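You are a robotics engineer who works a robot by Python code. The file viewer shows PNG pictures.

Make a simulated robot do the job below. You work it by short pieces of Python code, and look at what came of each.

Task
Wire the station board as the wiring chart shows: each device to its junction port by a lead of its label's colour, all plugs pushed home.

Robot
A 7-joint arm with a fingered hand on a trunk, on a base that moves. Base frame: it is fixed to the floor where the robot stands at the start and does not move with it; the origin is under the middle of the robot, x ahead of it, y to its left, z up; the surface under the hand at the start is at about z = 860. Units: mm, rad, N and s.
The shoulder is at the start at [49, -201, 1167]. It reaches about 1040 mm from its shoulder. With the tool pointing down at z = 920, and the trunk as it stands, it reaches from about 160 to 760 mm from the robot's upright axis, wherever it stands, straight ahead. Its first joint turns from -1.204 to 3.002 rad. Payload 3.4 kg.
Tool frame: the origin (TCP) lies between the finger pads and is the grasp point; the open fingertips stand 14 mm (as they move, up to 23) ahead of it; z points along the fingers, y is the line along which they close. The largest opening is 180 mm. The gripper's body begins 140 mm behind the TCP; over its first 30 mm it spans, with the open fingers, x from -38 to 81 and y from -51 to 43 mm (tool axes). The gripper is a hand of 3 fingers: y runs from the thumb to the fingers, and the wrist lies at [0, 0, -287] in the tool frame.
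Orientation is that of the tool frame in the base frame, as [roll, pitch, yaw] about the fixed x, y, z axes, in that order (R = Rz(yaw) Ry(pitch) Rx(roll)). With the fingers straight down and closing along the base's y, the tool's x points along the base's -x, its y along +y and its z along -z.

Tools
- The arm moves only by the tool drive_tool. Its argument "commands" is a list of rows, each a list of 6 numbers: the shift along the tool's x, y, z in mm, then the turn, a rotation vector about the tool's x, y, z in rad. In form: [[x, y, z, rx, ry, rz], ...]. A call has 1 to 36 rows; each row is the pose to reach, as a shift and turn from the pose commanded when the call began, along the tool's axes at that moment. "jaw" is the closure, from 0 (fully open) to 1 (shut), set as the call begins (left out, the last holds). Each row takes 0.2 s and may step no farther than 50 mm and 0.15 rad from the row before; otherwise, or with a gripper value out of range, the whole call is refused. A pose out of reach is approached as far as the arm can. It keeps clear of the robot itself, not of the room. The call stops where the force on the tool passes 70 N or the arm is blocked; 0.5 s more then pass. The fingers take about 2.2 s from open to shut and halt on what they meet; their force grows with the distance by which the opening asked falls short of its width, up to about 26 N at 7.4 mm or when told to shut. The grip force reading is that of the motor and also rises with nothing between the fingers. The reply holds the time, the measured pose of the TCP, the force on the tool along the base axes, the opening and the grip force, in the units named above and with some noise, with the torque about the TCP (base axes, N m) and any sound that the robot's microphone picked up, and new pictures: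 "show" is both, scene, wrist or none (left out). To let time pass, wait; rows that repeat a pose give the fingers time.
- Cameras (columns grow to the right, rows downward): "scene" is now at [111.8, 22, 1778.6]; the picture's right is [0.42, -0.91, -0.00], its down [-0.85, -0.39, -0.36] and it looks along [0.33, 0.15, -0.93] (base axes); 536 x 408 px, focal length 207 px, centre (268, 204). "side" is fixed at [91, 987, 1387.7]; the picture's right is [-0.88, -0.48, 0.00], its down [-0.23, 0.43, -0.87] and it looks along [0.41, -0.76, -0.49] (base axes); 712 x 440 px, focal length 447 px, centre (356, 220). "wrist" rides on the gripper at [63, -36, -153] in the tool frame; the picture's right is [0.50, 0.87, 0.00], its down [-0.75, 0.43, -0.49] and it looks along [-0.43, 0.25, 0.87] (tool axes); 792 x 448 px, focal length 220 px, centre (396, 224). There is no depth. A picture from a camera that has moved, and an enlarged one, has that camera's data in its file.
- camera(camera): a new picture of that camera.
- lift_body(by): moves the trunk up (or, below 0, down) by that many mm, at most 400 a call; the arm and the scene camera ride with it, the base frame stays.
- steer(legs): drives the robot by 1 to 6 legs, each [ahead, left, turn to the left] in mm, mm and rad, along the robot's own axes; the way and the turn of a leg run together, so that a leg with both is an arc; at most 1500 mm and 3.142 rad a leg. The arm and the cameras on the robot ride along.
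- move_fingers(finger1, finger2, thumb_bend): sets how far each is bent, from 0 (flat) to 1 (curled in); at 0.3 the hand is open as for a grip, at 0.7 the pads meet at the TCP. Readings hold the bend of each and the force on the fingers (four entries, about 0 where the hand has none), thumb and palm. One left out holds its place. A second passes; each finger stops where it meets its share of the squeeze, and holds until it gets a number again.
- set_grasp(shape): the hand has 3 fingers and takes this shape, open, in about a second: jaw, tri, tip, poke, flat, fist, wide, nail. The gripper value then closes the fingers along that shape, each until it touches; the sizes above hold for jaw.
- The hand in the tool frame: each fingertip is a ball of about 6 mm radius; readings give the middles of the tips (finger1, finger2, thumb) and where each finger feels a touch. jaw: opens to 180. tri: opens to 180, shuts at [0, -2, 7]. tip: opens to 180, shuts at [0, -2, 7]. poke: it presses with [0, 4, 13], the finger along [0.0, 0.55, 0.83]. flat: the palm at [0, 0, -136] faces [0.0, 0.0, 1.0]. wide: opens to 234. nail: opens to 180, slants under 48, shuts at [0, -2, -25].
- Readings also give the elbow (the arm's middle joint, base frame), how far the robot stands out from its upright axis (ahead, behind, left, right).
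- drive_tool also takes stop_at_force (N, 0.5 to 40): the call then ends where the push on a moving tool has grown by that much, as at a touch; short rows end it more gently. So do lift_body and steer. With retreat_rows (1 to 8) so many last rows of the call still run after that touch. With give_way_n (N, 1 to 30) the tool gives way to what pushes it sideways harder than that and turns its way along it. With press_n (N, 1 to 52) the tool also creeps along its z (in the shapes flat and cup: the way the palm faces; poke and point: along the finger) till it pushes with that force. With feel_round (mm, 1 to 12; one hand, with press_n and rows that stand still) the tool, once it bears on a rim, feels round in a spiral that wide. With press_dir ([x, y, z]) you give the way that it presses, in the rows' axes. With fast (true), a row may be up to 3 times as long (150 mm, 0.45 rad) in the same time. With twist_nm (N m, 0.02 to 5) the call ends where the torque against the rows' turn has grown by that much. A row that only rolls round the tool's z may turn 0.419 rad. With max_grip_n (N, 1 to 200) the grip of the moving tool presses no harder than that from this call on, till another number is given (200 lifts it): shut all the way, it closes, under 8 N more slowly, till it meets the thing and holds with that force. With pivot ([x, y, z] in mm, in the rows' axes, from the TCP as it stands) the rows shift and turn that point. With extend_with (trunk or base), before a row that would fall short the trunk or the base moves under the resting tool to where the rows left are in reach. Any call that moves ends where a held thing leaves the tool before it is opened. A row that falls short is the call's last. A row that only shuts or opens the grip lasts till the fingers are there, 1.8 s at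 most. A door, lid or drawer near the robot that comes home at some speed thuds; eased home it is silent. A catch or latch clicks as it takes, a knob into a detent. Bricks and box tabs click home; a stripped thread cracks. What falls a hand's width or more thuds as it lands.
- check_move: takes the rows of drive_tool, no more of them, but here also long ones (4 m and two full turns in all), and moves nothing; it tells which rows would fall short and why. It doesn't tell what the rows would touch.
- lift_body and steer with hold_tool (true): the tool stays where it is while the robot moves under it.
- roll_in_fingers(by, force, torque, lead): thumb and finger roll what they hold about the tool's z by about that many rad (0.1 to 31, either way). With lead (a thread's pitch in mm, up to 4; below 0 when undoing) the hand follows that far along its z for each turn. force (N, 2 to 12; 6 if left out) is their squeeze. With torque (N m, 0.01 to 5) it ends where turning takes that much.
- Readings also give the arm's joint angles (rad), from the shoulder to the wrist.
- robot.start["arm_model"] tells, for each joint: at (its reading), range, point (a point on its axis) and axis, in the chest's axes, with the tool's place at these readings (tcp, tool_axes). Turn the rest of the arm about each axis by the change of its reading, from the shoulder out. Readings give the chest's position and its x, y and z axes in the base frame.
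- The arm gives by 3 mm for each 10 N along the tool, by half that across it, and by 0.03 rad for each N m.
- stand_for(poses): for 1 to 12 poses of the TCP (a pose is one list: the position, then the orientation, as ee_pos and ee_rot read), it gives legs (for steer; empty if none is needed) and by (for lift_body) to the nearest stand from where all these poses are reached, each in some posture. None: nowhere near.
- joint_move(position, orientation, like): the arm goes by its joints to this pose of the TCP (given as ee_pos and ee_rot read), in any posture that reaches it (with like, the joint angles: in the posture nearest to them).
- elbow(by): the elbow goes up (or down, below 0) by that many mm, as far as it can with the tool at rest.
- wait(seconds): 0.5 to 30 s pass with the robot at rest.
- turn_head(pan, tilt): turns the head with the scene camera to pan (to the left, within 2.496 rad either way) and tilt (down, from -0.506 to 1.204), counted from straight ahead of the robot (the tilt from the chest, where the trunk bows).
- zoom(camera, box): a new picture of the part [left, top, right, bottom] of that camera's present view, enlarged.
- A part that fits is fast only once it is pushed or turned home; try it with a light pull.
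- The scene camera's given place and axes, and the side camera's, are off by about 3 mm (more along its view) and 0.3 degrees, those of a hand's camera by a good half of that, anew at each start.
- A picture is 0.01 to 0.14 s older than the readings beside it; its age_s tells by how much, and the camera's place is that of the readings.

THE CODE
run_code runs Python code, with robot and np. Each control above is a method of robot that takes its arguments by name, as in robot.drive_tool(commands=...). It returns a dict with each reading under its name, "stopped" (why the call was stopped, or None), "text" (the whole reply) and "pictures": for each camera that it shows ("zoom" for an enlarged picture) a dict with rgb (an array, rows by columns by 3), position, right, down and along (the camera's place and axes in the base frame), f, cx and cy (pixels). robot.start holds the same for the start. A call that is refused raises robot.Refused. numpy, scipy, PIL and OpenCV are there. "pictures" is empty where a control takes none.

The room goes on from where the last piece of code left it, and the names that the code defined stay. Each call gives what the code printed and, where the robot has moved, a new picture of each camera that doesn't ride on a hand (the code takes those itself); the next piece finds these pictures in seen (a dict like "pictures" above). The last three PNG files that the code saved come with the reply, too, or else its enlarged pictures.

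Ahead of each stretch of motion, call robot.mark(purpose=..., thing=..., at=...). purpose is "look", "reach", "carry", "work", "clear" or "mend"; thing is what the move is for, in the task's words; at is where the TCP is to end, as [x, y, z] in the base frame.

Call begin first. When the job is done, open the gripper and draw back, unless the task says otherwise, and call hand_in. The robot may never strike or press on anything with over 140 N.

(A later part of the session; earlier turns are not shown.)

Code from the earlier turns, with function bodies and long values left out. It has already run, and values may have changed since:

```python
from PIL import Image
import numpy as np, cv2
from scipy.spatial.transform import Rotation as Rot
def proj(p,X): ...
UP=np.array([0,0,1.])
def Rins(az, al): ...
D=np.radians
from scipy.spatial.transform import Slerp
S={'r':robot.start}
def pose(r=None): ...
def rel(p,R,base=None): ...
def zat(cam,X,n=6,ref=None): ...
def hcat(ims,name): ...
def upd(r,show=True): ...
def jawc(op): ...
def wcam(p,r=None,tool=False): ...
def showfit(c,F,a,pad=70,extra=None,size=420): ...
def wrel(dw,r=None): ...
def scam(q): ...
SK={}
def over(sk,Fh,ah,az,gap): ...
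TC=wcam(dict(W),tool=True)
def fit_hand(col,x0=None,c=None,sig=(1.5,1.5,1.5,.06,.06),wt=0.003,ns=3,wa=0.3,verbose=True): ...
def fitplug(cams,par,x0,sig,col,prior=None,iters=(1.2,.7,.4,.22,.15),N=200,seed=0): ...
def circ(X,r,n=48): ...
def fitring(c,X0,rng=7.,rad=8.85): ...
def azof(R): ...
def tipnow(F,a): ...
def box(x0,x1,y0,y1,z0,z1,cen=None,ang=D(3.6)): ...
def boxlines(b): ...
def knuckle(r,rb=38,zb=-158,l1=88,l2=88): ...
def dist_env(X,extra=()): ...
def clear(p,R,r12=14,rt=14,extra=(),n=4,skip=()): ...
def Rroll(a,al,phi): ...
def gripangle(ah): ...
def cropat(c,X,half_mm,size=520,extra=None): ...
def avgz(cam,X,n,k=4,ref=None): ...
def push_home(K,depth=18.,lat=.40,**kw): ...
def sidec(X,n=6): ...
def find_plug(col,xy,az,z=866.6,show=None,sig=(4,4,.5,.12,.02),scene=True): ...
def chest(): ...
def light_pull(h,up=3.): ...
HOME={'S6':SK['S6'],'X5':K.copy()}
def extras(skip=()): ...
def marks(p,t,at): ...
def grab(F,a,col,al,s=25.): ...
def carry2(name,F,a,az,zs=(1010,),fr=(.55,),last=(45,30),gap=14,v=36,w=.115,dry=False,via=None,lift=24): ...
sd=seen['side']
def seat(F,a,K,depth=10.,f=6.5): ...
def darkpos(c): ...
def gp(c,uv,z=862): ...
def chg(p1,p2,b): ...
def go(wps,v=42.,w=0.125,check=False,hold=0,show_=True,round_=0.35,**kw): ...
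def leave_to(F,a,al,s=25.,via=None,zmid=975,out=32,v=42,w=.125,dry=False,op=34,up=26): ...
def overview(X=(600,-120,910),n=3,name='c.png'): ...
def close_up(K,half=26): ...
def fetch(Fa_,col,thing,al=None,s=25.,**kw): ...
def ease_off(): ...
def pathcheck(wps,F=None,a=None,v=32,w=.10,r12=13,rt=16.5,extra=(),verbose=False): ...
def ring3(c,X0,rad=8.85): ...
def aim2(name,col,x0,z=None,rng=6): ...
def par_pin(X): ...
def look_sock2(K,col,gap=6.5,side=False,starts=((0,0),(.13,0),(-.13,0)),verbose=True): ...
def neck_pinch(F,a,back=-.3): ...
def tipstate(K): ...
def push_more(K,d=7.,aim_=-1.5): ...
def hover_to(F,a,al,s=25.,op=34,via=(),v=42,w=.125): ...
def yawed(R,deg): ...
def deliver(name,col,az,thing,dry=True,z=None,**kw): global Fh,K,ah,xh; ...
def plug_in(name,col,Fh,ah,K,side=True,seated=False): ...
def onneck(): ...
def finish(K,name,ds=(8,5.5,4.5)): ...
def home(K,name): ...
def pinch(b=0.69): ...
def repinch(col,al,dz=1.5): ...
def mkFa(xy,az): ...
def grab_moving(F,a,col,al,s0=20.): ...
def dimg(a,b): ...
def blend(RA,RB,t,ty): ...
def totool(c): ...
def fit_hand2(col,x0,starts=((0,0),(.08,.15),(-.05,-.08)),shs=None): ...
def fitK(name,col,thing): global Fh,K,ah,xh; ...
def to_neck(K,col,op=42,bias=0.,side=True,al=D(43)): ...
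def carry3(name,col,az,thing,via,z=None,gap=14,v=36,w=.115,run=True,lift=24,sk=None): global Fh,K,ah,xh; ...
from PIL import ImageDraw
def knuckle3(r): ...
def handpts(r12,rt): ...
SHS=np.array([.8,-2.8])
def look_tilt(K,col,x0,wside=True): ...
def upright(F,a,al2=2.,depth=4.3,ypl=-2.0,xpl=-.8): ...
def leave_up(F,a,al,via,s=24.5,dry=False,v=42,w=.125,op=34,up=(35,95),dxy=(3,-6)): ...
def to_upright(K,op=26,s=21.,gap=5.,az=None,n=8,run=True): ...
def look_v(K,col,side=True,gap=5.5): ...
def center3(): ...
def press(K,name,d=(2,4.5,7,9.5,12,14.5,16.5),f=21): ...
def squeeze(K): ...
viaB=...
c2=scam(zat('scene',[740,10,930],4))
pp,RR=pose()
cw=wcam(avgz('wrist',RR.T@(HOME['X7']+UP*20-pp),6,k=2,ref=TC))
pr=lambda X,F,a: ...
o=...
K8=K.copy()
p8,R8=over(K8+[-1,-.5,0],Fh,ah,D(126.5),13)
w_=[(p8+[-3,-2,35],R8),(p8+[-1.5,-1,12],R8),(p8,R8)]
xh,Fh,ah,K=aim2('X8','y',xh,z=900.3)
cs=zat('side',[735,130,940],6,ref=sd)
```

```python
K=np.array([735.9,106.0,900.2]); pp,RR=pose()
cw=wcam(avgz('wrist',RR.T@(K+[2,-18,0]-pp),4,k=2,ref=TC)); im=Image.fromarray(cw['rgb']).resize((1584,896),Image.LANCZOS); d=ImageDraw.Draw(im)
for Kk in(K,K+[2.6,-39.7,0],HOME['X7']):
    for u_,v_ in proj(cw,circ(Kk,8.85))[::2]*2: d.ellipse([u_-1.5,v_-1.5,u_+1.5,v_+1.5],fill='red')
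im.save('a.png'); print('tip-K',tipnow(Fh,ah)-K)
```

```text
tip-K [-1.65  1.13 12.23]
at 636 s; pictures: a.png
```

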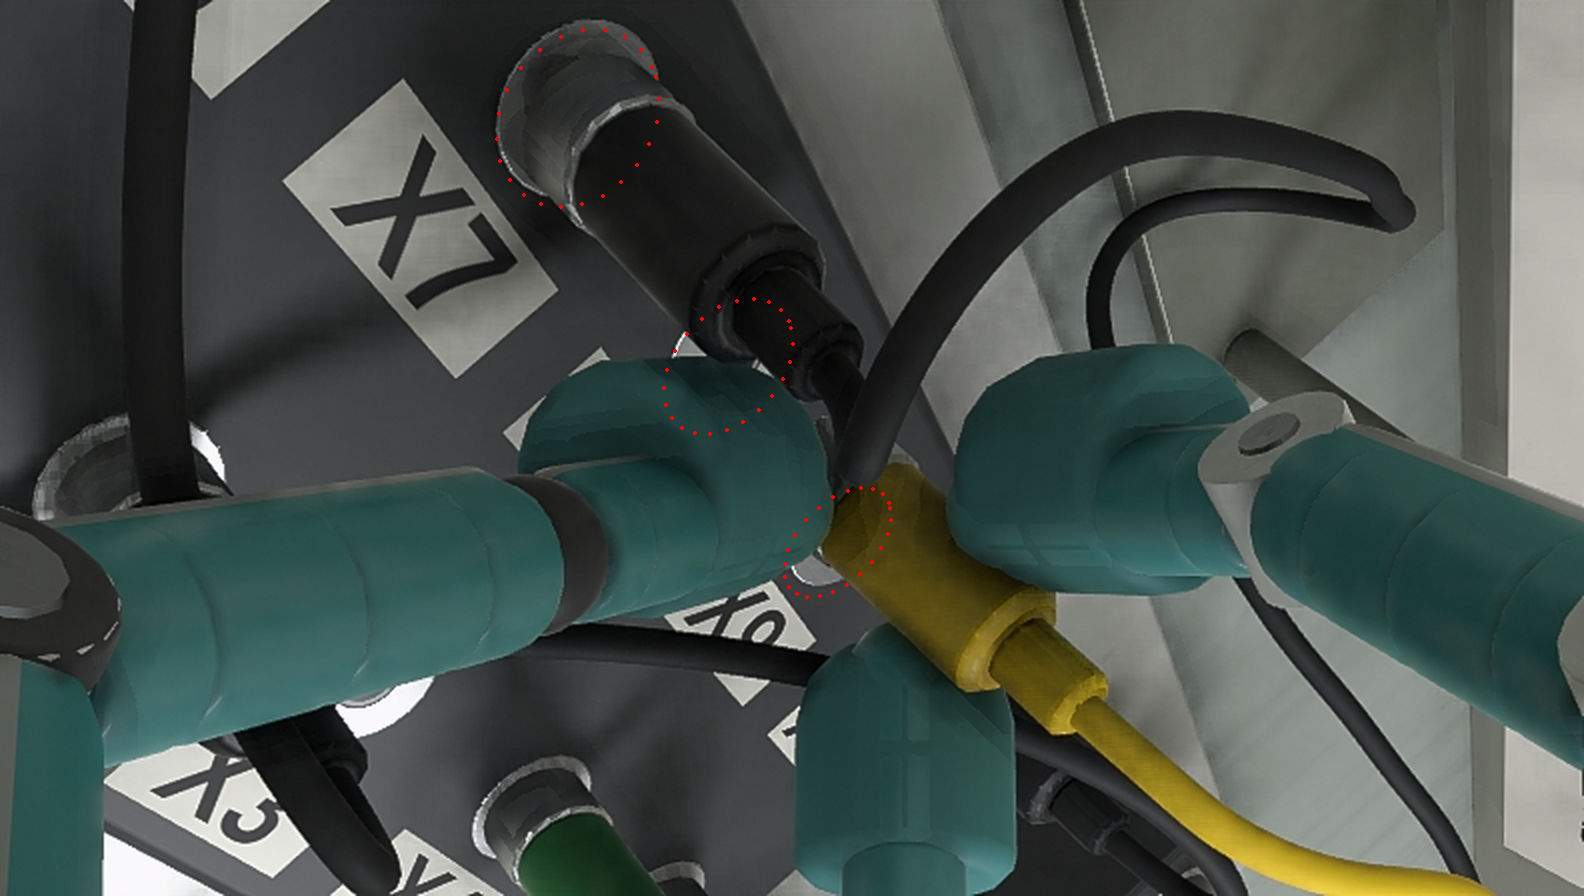

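```python
K=np.array([736.0,106.8,899.7])
def seat2(K,col,side=False,depth=9.,f=8):
    r=seat(Fh,ah,K,depth=depth,f=f); ga=gripangle(ah)
    F,a,im0=look_sock2(K,col,gap=6,side=side,starts=((0,0),)); e=F-K; print('grip',ga)
    hcat(im0+close_up(K,20),'a.png')
    return bool(ga is not None and r['force'][2]>2.5 and e[2]<7.6 and np.hypot(*e[:2])<2.5 and np.hypot(*a[:2])<.2),F,a
ok,F,a=seat2(K,'y'); print(ok)
cs=zat('side',[735,130,940],6,ref=sd); Image.fromarray(cs['rgb']).resize((1068,660),Image.LANCZOS).save('b.png')
```

```text
t 638.2 stop: None | p [728.0, 115.9, 930.7] F [-0.6, -0.5, 5.7] M [-0.01, -0.03, -0.04] open 11.3 grip 5.9 
   ff [5.7, 6.1, 0.0, 0.1, 0.0, 0.0] tips [[11.6, 7.7, 9.4], [-9.9, 8.9, 8.8], [-0.6, -16.3, 6.3]] q [1.236, 0.565, -1.747, 1.738, 0.592, -1.689, 2.267]
   >> ['touch: [[7.9, 7.5, 9.2], [-6.2, 9.4, 8.7], -]', "joints allow a turn about the tool's z of: [1.92, -5.585]", 'stops so far: 1']
tip-socket (rigid) [-0.9   0.14 -4.63]
  off [ 0.4 -0.3] gap 6.6 tilt [ 0.9 -4.2] neck-K [ 1.1 -3.6 44.5] sc 0.419
grip (0.2, 21.5)
True
at 638 s; pictures: scene, side, a.png, b.png
```

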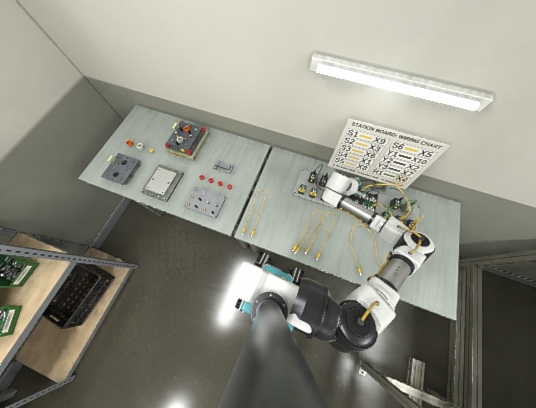

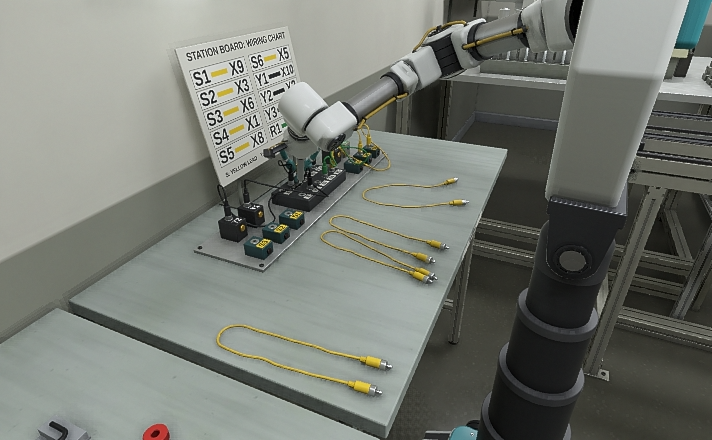

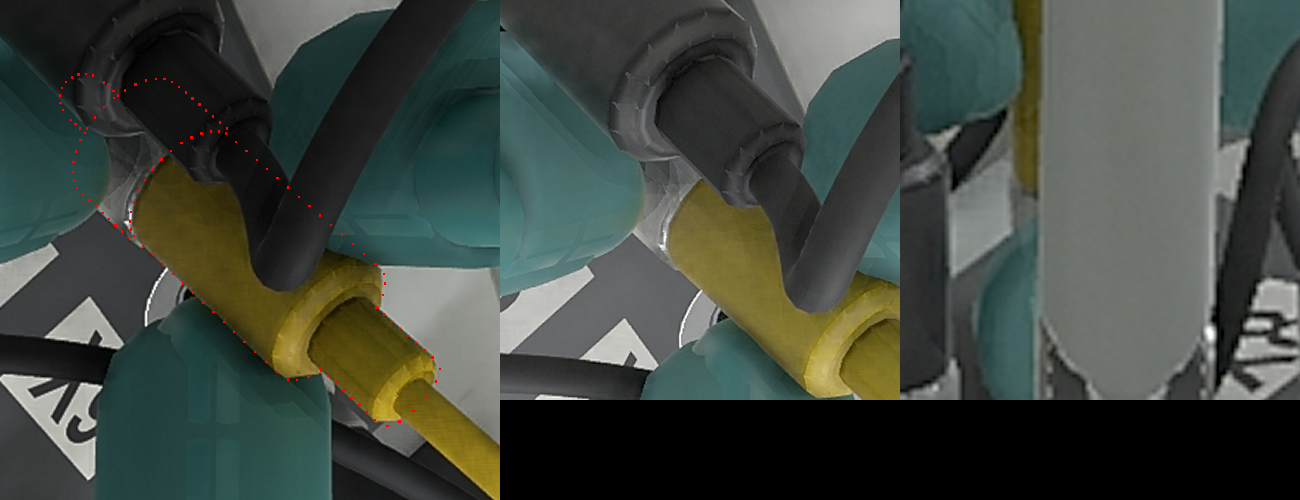

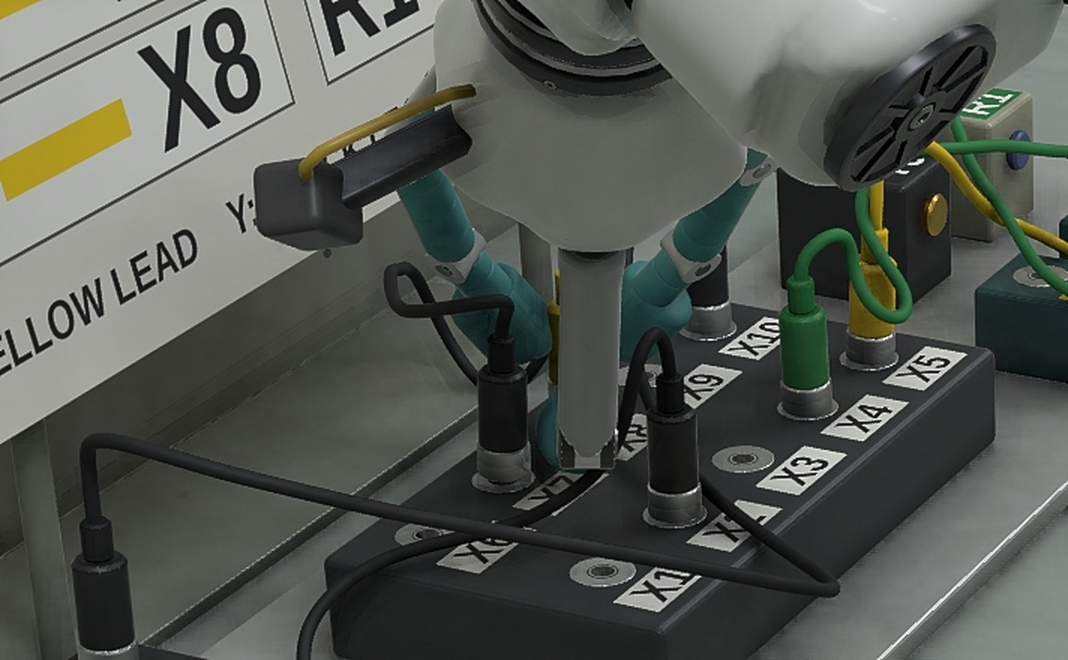

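```python
pp,RR=pose(); x_,F_,a_,c=fit_hand('y',x0=xh+[0,1.5,0,0,0],ns=3,wt=.001,wa=.6); print('tip-K',pp+RR@(F_-9.5*a_)-K,'axis',RR@a_, 'before: s',(np.array([-.4,6,9.2])-Fh)@ah)
showfit(c,F_,a_,size=600,pad=100).save('a.png')
cw=wcam(zat('wrist',[0,30,0],2,ref=TC)); Image.fromarray(cw['rgb']).resize((1188,672),Image.LANCZOS).save('b.png')
c2=scam(zat('scene',[770,0,980],4)); Image.fromarray(c2['rgb']).resize((1072,816),Image.LANCZOS).save('c.png')
```

```text
hand fit [0.83 9.95 8.54] yaw/al [-4.92 39.24] s_pinch 22.5 high 0.9 sc 0.449 tip [ -2.04 -11.17  34.39] others [([-4.9, 39.3], 0.449), ([-3.9, 41.4], 0.448)]
tip-K [ 0.88 -2.62 -2.1 ] axis [-0.01  0.05  1.  ] before: s 23.28514973439902
at 638 s; pictures: a.png, b.png, c.png
```

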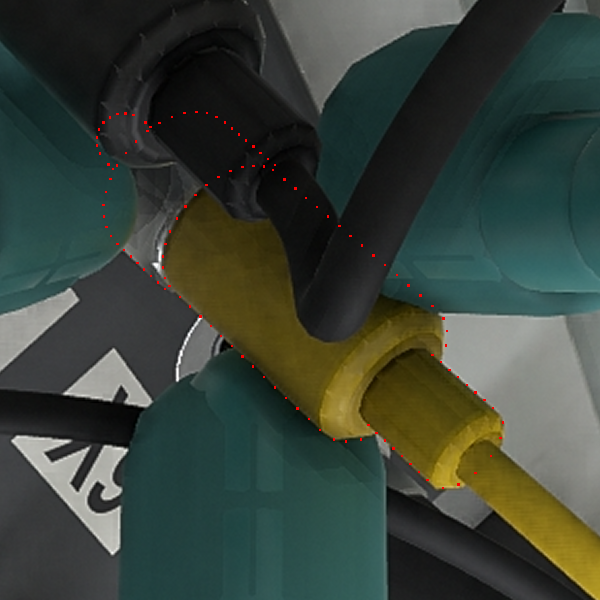

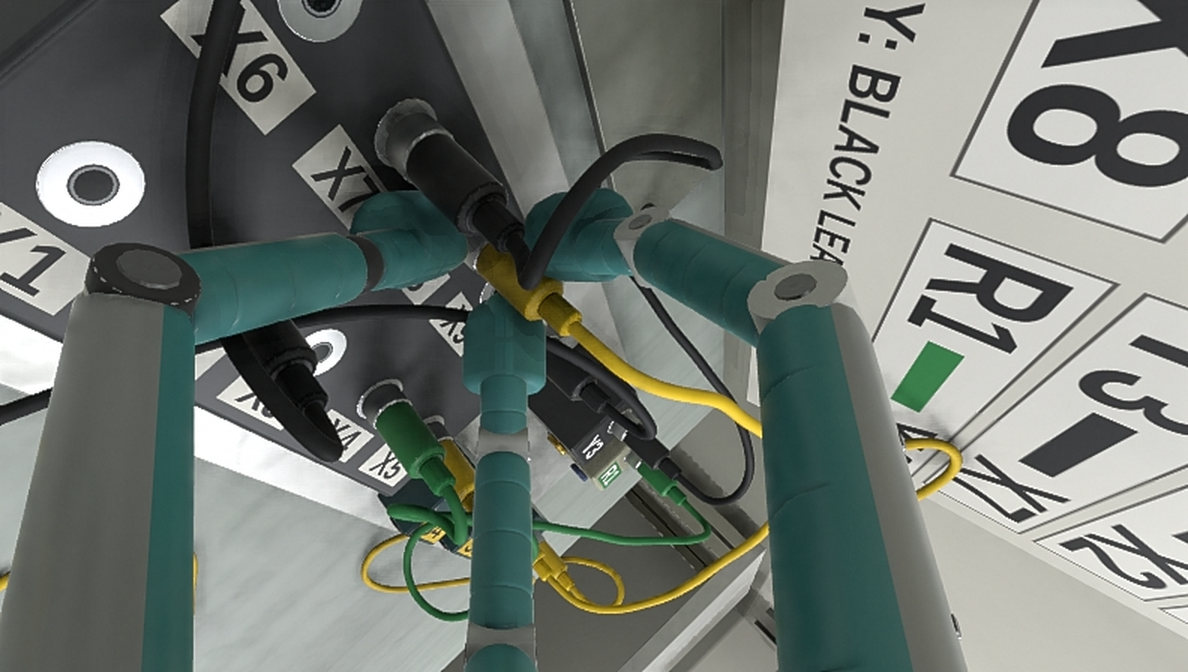

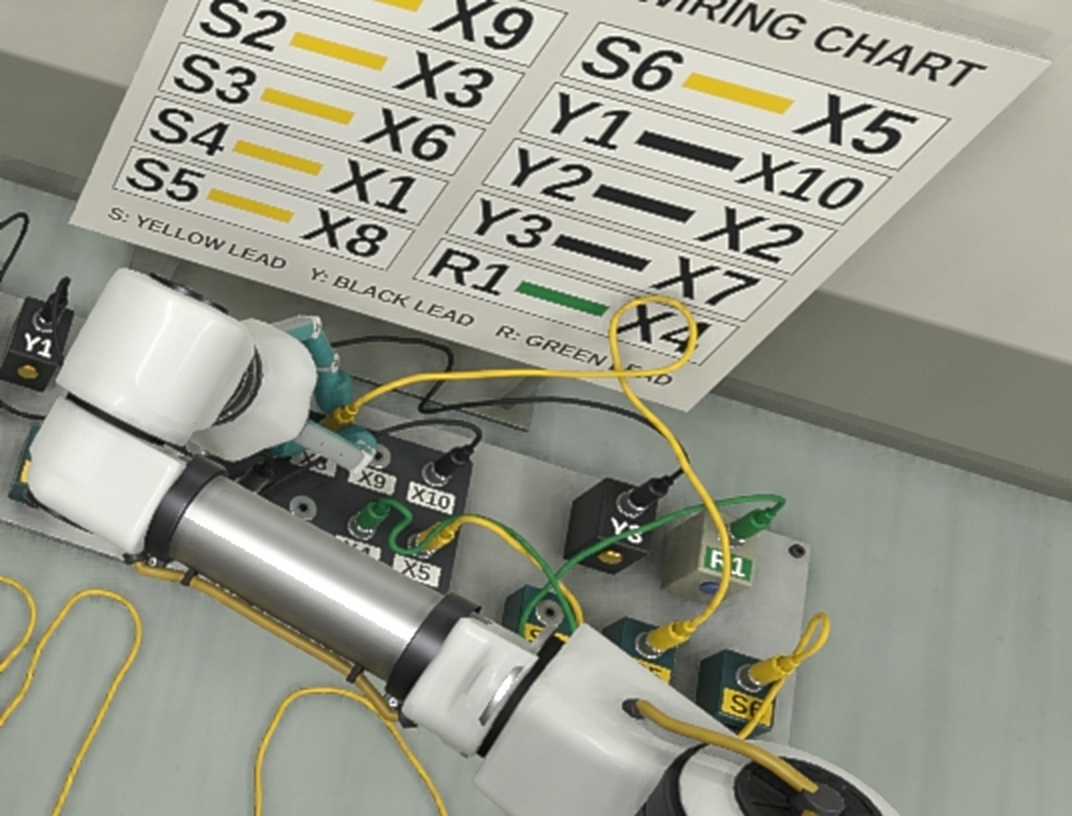

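```python
def to_upright(K,op=20,s=21.,gap=5.5,az=None,run=True):
    pp,RR=pose(); az=azof(RR) if az is None else az; R=Rins(az,0.); u=.55*max(S['r']['force'][2],0.)
    Pv=K+UP*(gap+s+1); pv0=RR.T@(Pv-pp); pv1=np.array([0,.8,7.]); sl=Slerp([0,1],Rot.from_matrix([RR,R])); pl=[]
    for k,j in zip((.0,.1,.26,.44,.62,.79,.92,1.),(0,.35,.62,.8,.92,1,1,1)):
        Q=sl([k]).as_matrix()[0]; pl.append((Pv-Q@(pv0+(pv1-pv0)*j)+UP*u*min(1,.5+5*k),Q))
    if not run: return pl
    return upd(robot.drive_tool(commands=[[float(x) for x in rel(*q)] for q in pl],jaw=jawc(op),max_grip_n=22))
def regrip3(K,name,col,az=None,side=False):
    pl=to_upright(K,az=az,run=False); t=robot.check_move(commands=[[float(x) for x in rel(*q)] for q in pl])['text']
    cl=sorted([clear(*q,16,16,extra=extras(),n=1,skip=('J',name))[0] for q in pl])[0]; print(t[:21],cl)
    if not t.startswith('every') or cl[0]<0: return False
    marks('reach','body of the plug in '+name,pl[-1][0])
    to_upright(K,az=az); r=upd(robot.drive_tool(commands=[wrel([0,0,0])],jaw=1.0,max_grip_n=22))
    ff=r['finger forces']; c,rad=center3(); print(c.round(1),rad.round(1))
    F,a,ims,e=look_v(K,col,side=side); hcat(ims+close_up(K),'a.png'); S['Fa']=(F,a)
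    return bool(min(ff[0],ff[1],ff[4])>8 and 8<rad<11.5 and (F-K)[2]<9.5 and np.hypot(*a[:2])<.2 and np.hypot(*(F-K)[:2])<3)
K=K+np.array([.4,-.7,0])
ok=regrip3(K,'X8','y'); print(ok)
```

```text
every row is in reach (3.8, 'plugX7', 'th')
t 640.4 stop: None | p [737.3, 108.1, 931.6] F [0.3, -0.1, -0.4] M [0.03, 0.01, 0.01] open 20.9 grip 0.0 
   ff [0.0, 0.0, 0.0, 0.0, 0.1, 0.1] tips [[13.4, 7.9, 7.0], [-14.1, 7.7, 6.9], [0.1, -17.1, 6.4]] q [1.29, 0.635, -1.424, 1.4, 1.349, -1.503, 1.684]
   >> ["joints allow a turn about the tool's z of: [1.396, -4.538]", 'stops so far: 1']
t 641.5 stop: None | p [736.1, 109.0, 931.3] F [0.0, -0.2, 0.3] M [-0.03, -0.02, 0.0] open 10.5 grip 22.1 
   ff [20.5, 20.4, 0.0, 0.1, 20.5, 0.1] tips [[7.8, 5.2, 7.8], [-9.7, 5.9, 6.7], [-0.6, -8.3, 5.6]] q [1.29, 0.634, -1.426, 1.4, 1.347, -1.501, 1.686]
   >> ['mean force: [0.05, -0.3, 0.28]', 'touch: [[4.9, 3.6, 6.4], [-7.3, 4.8, 6.8], [0.5, -5.8, 6.1]]', "joints allow a turn about the tool's z of: [1.396, -4.538]", 'stops so far: 1']
[-1.1  1.4] 9.7
  off [-0.2  0.6] gap 1.8 tilt [-1.3 -2.4] neck-K [-1.1 -1.1 39.8] sc 0.406
  off [-0.1  0.6] gap 2.1 tilt [-1.4 -2.3] neck-K [-1.1 -1.  40. ] sc 0.405
axis at tips (tool) [-2.4  2.4  8.8]
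True
at 642 s; pictures: scene, side, a.png
```

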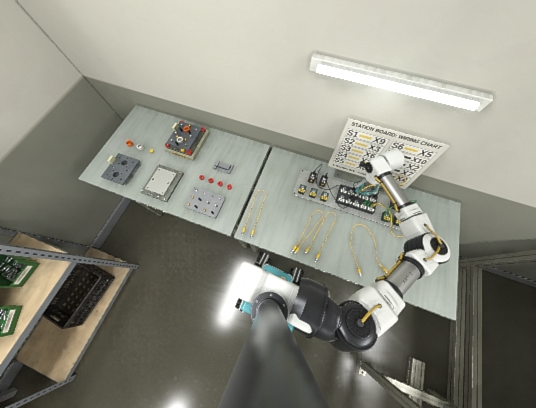

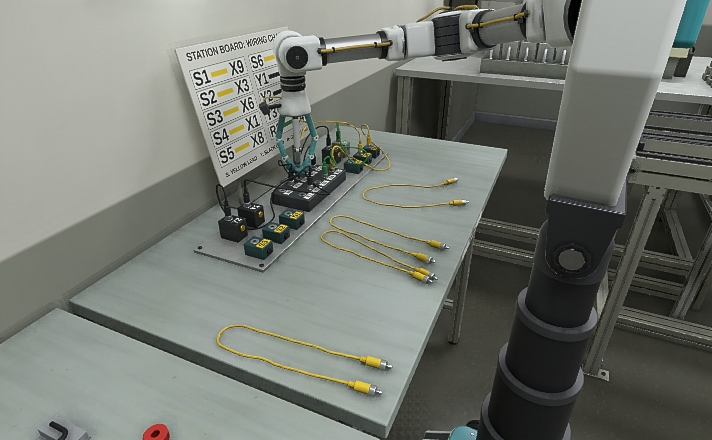

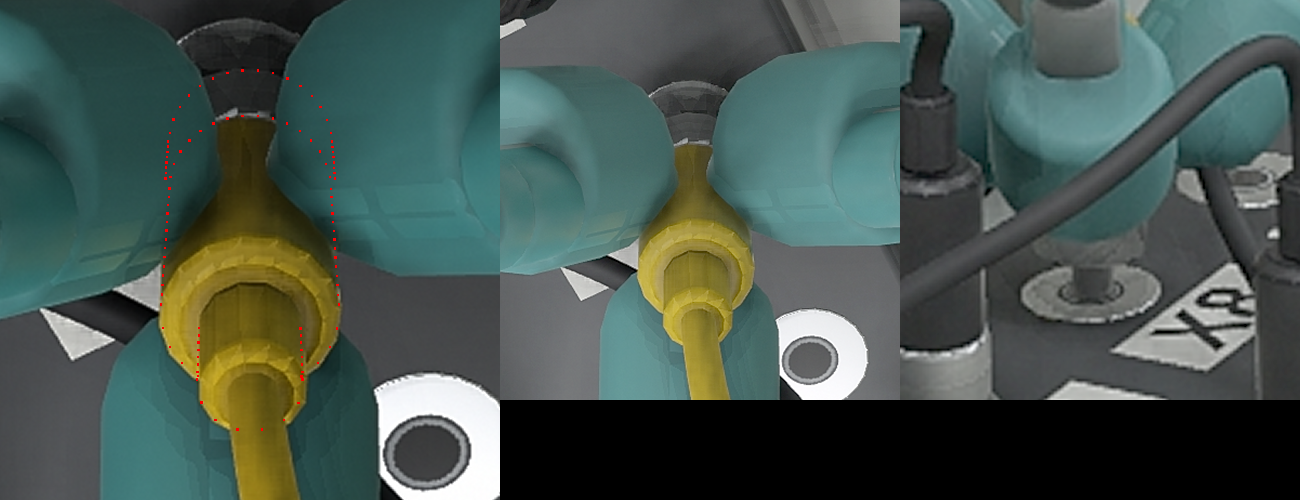

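```python
marks('work','push plug home in X8',pose()[0]-UP*8)
sn=press(K,'X8')
cs=avgz('side',[735,125,915],6,k=2,ref=sd); hcat(close_up(K)+[cropat(cs,HOME['X7']+UP*8,18,400)],'a.png'); pc=overview((640,100,900),3)
```

```text
centre [-1.1  1.4] r 9.7 to socket [ 0.4 -1.2  0. ]
t 643.1 stop: None | p [739.2, 106.7, 929.9] F [-1.7, 0.8, 20.7] M [-0.01, 0.03, 0.01] open 11.7 grip 22.1 
   ff [22.7, 23.1, 0.1, 0.1, 26.7, 0.0] tips [[6.9, 6.2, 6.9], [-9.9, 7.1, 7.0], [-0.8, -7.2, 4.5]] q [1.297, 0.63, -1.447, 1.379, 1.354, -1.477, 1.674]
   >> ['touch: [[5.4, 3.7, 7.3], [-7.7, 4.7, 6.3], [0.2, -4.8, 5.1]]', "joints allow a turn about the tool's z of: [1.396, -4.538]", 'stops so far: 1']
t 644.2 stop: None | p [737.2, 107.1, 927.4] F [-2.1, 0.6, 27.7] M [-0.08, 0.01, 0.0] open 12.6 grip 21.7 
   ff [23.8, 24.0, 0.0, 0.0, 28.0, 0.0] tips [[6.9, 6.2, 6.9], [-10.4, 5.7, 6.4], [0.2, -6.6, 4.3]] q [1.292, 0.628, -1.447, 1.375, 1.349, -1.471, 1.674]
   >> ['touch: [[4.8, 5.5, 6.6], [-7.4, 5.9, 6.2], [-0.2, -4.6, 5.3]]', "joints allow a turn about the tool's z of: [1.396, -4.538]", 'stops so far: 1']
X8 NO SNAP
at 644 s; pictures: scene, side, a.png, c.png
```

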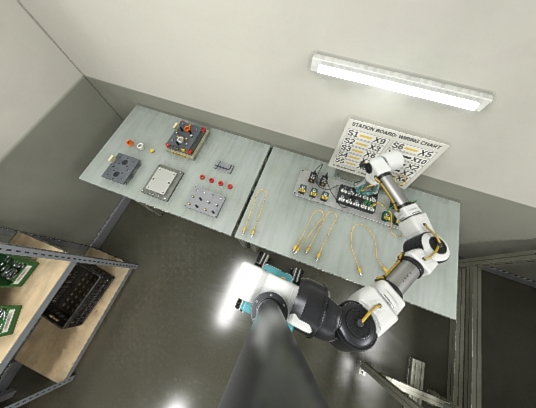

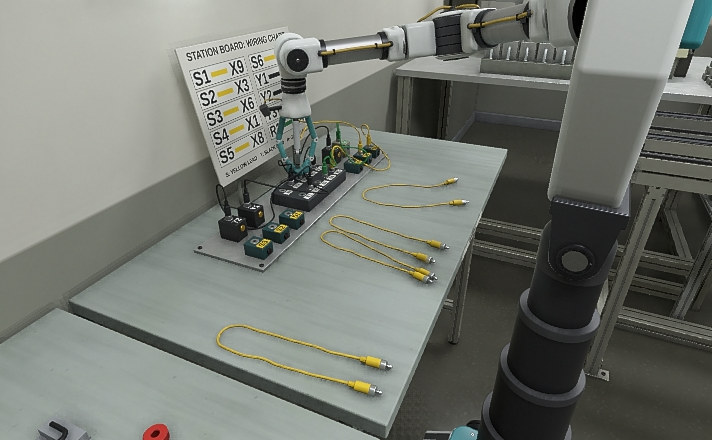

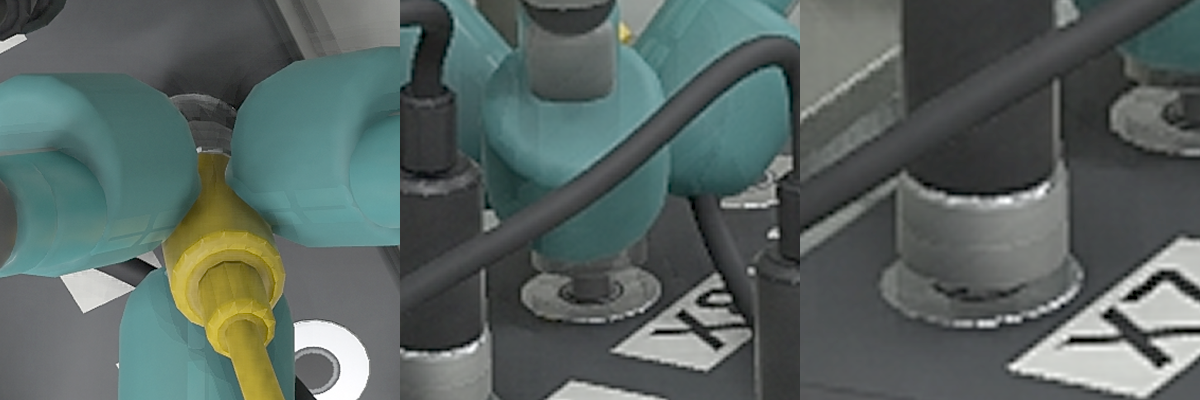

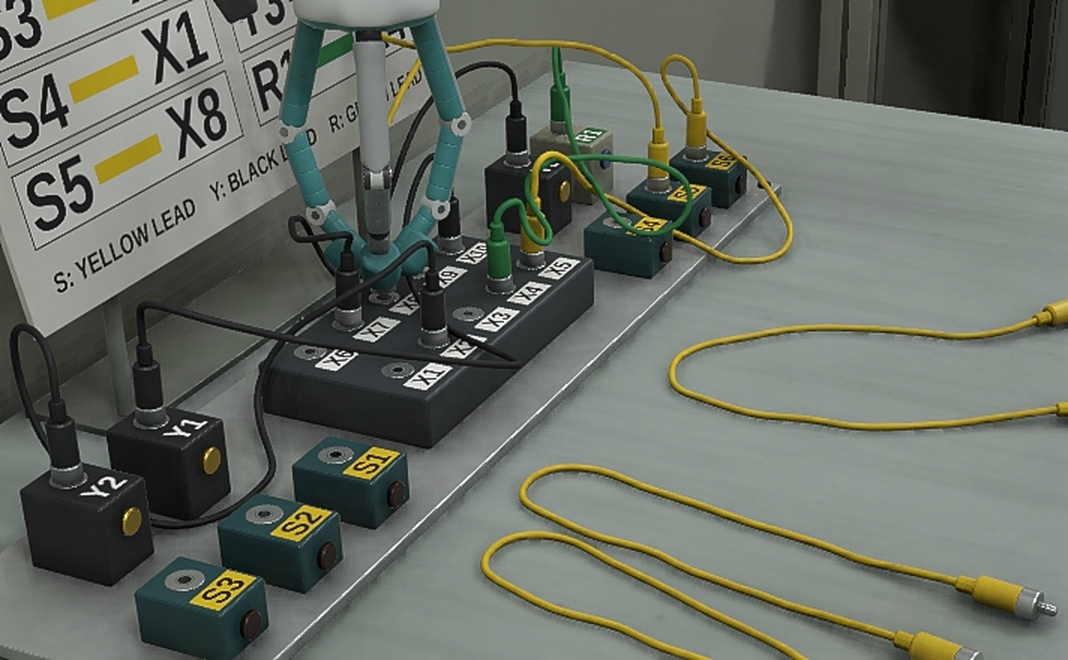

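```python
r=upd(robot.drive_tool(commands=[wrel([-.3,0,d]) for d in(4,8,11)]))
pp,RR=pose(); cw=wcam(avgz('wrist',RR.T@(K+UP*18-pp),6,k=3,ref=TC)); cs=avgz('side',K+UP*15,6,k=2,ref=sd); cs['shift']=5
Ks,s_=fitring(cs,K,5); print('side ring-K',Ks-K,'cam axes',(Ks-K)@cs['right'],(Ks-K)@cs['down'],s_)
k9=K+[2.6,-39.7,0]; ck=wcam(avgz('wrist',RR.T@(k9-pp),6,k=2,ref=TC)); K9,s1=fitring(ck,k9,6); K3,rad,n=ring3(ck,K9); print('X9 ring - expected',K3-k9,rad,n,'dz',(1-8.85/rad)*(ck['position'][2]-K9[2]),ck['position'])
S['K']=K; pr=lambda X,F,a: .002*(X[:,:2]**2).sum(1)+.003*(X[:,2]-5.5)**2
out=sorted([fitplug([cw],par_pin,[0,0,5.5,t1,t2],[1,1,.5,.05,.05],'y',prior=pr,N=220,seed=i,iters=(1.,.6,.35,.2,.14,.12)) for i,(t1,t2) in enumerate(((0,0),(.08,0),(.05,-.08)))],key=lambda o:-o[3])
for o in out: print(o[0][:3].round(1),np.degrees(o[0][3:5]).round(1),'%.3f'%o[3])
x,F,a,sc=out[0]; hcat([showfit(cw,F,a,size=600,pad=100,extra=[proj(cw,circ(K,8.85))]),cropat(cs,K+UP*20,30,600)],'a.png'); c,rad=center3(); print(pp+RR@np.array([*c,7])-K)
```

```text
t 645.1 stop: None | p [738.0, 108.0, 928.9] F [0.8, 1.9, 12.8] M [-0.02, -0.01, 0.01] open 12.5 grip 22.1 
   ff [23.9, 22.4, 0.0, 0.1, 25.7, 0.0] tips [[6.9, 6.2, 6.9], [-10.4, 5.7, 6.4], [-0.1, -7.4, 4.5]] q [1.293, 0.632, -1.443, 1.382, 1.353, -1.48, 1.676]
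   >> ['touch: [[5.0, 4.2, 7.4], [-7.4, 5.6, 6.3], [-0.1, -4.8, 5.7]]', "joints allow a turn about the tool's z of: [1.396, -4.538]", 'stops so far: 1']
side ring-K [2.7 0.  0. ] cam axes -2.37465000000004 -0.6342300000000107 0.9146376252174377
X9 ring - expected [0.3  2.01 0.  ] 8.713028832409133 59 dz -2.8530955572881056 [ 765.86  174.81 1081.19]
[1.3 0.6 5.7] [4.5 0.5] 0.364
[1.  0.6 5.3] [4.8 0.1] 0.358
[0.9 0.6 5.6] [5.  0.1] 0.356
[ 1.53 -0.62 22.18]
at 645 s; pictures: scene, side, a.png
```

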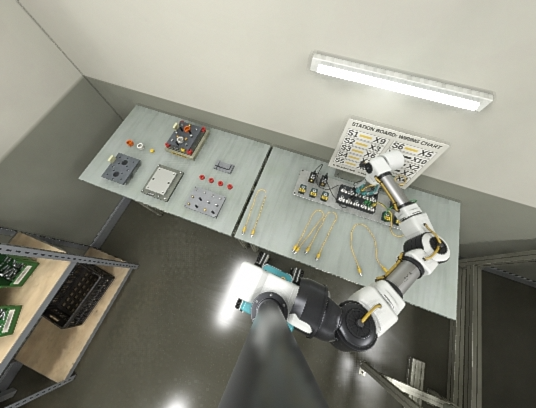

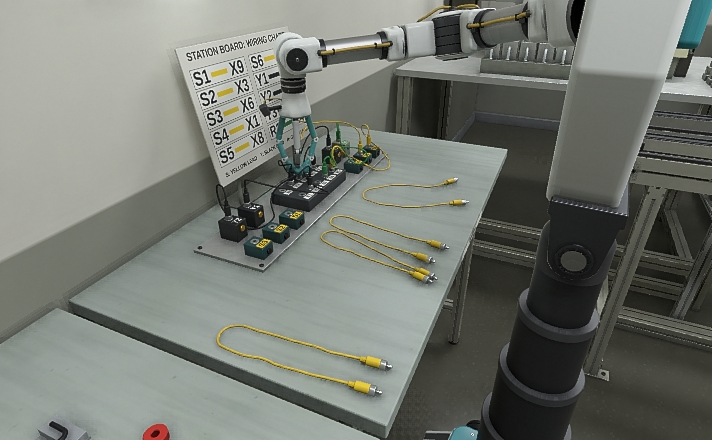

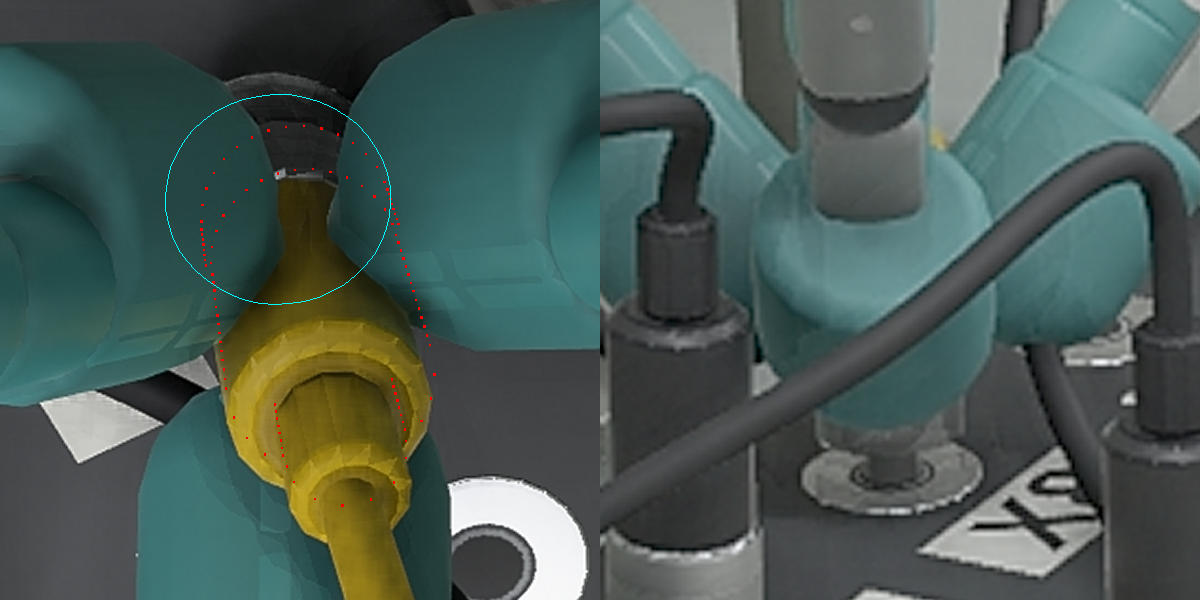

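```python
K=K+np.array([.3,1.4,-1.])
e=np.array([-2.0,2.6,0])
r=upd(robot.drive_tool(commands=[wrel(e*.5+UP*2.5),wrel(e+UP*3),wrel(e+UP*1),wrel(e-UP*2),wrel(e-UP*5),wrel(e-UP*8)],stop_at_force=14)); sn='snap' in r['text']; print(sn)
if sn: HOME['X8']=K.copy()
pp,RR=pose(); cw=wcam(avgz('wrist',RR.T@(K+UP*18-pp),6,k=2,ref=TC)); cs=avgz('side',K+UP*15,6,k=2,ref=sd)
hcat([cropat(cw,K+UP*18,26,600),cropat(cs,K+UP*20,30,600)],'a.png')
```

```text
t 646.7 stop: None | p [736.6, 108.4, 923.5] F [2.5, -0.8, 16.4] M [-0.08, -0.05, -0.01] open 12.5 grip 22.3 
   ff [25.2, 23.5, 0.0, 0.0, 23.9, 0.0] tips [[6.9, 6.2, 6.9], [-10.4, 6.7, 6.8], [0.1, -7.5, 4.6]] q [1.285, 0.632, -1.443, 1.395, 1.34, -1.475, 1.688]
   >> ['touch: [[5.2, 5.1, 6.8], [-6.7, 5.0, 6.8], [-0.4, -3.9, 5.2]]', "joints allow a turn about the tool's z of: [1.396, -4.712]", 'heard: snap', 'stops so far: 1']
True
at 647 s; pictures: scene, side, a.png
```

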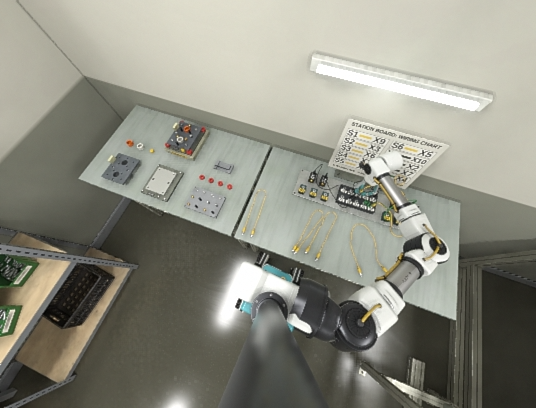

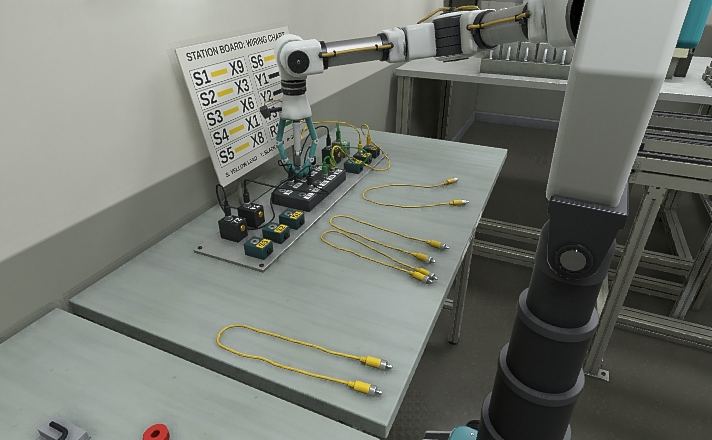

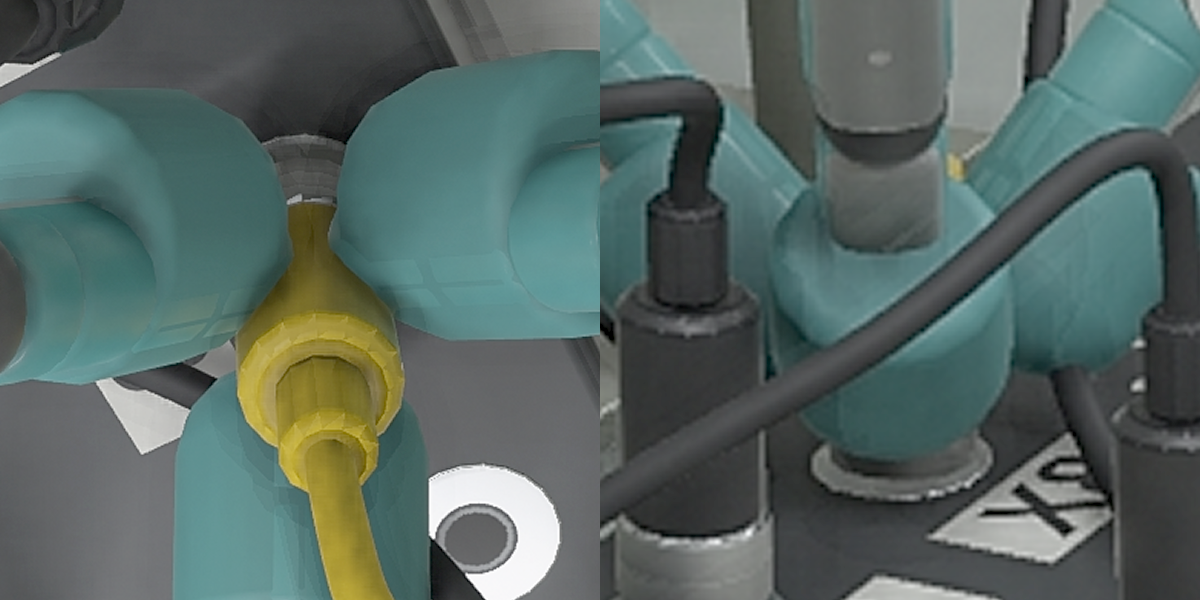

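```python
pp,RR=pose(); K7=HOME['X8']+np.array([-2.6,39.6,0]); R7=Rins(D(108),0.)
marks('mend','plug in X7: levered 3 mm out, press home again',K7+UP*31)
w_=[(pp+UP*6,RR),(pp+[-1,1,35],RR),(pp+[-3,8,68],blend(RR,R7,.5,.5)),(K7+[-2,-8,98],blend(RR,R7,.9,.9)),(K7+[0,0,85],R7)]
pathcheck(w_+[(K7+UP*31,R7)],r12=24,rt=24,v=26,w=.12,extra=extras())
r=go(w_,v=26,w=.12,jaw=jawc(38),round_=.25)
pp,RR=pose(); cw=wcam(avgz('wrist',RR.T@(K7+UP*30-pp),3,k=2,ref=TC)); cs=zat('side',[735,130,950],6,ref=sd)
Image.fromarray(cw['rgb']).resize((1188,672),Image.LANCZOS).save('a.png'); Image.fromarray(cs['rgb']).resize((1068,660),Image.LANCZOS).save('b.png')
k6=K7+[-2.6,39.7,0]; ck=wcam(avgz('wrist',RR.T@(k6-pp),6,k=2,ref=TC)); K6,s1=fitring(ck,k6,6); K3,rad,n=ring3(ck,K6); print('X6 ring - expected',K3-k6,rad,n,s1)
```

```text
8 rows; [(2.4, 'plugX7', 'th', 0), (10.0, 'plugX8', 'f2tip', 0), (12.9, 'chart', 'f1', 7)] every row is in reach
t 648.4 stop: None | p [732.3, 148.1, 985.2] F [-0.2, -0.5, 0.3] M [-0.01, 0.0, -0.03] open 39.8 grip 0.1 
   ff [0.0, 0.0, 0.1, 0.1, 0.1, 0.1] tips [[23.5, 13.4, 6.9], [-21.6, 13.2, 6.9], [-1.1, -25.9, 7.5]] q [1.354, 0.586, -1.398, 1.438, 1.389, -1.604, 2.089]
   >> ["joints allow a turn about the tool's z of: [0.873, -5.061]", 'stops so far: 1']
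X6 ring - expected [-1.3   0.07  0.  ] 8.84502488696731 114 1.316673755645752
at 648 s; pictures: scene, side, a.png, b.png
```

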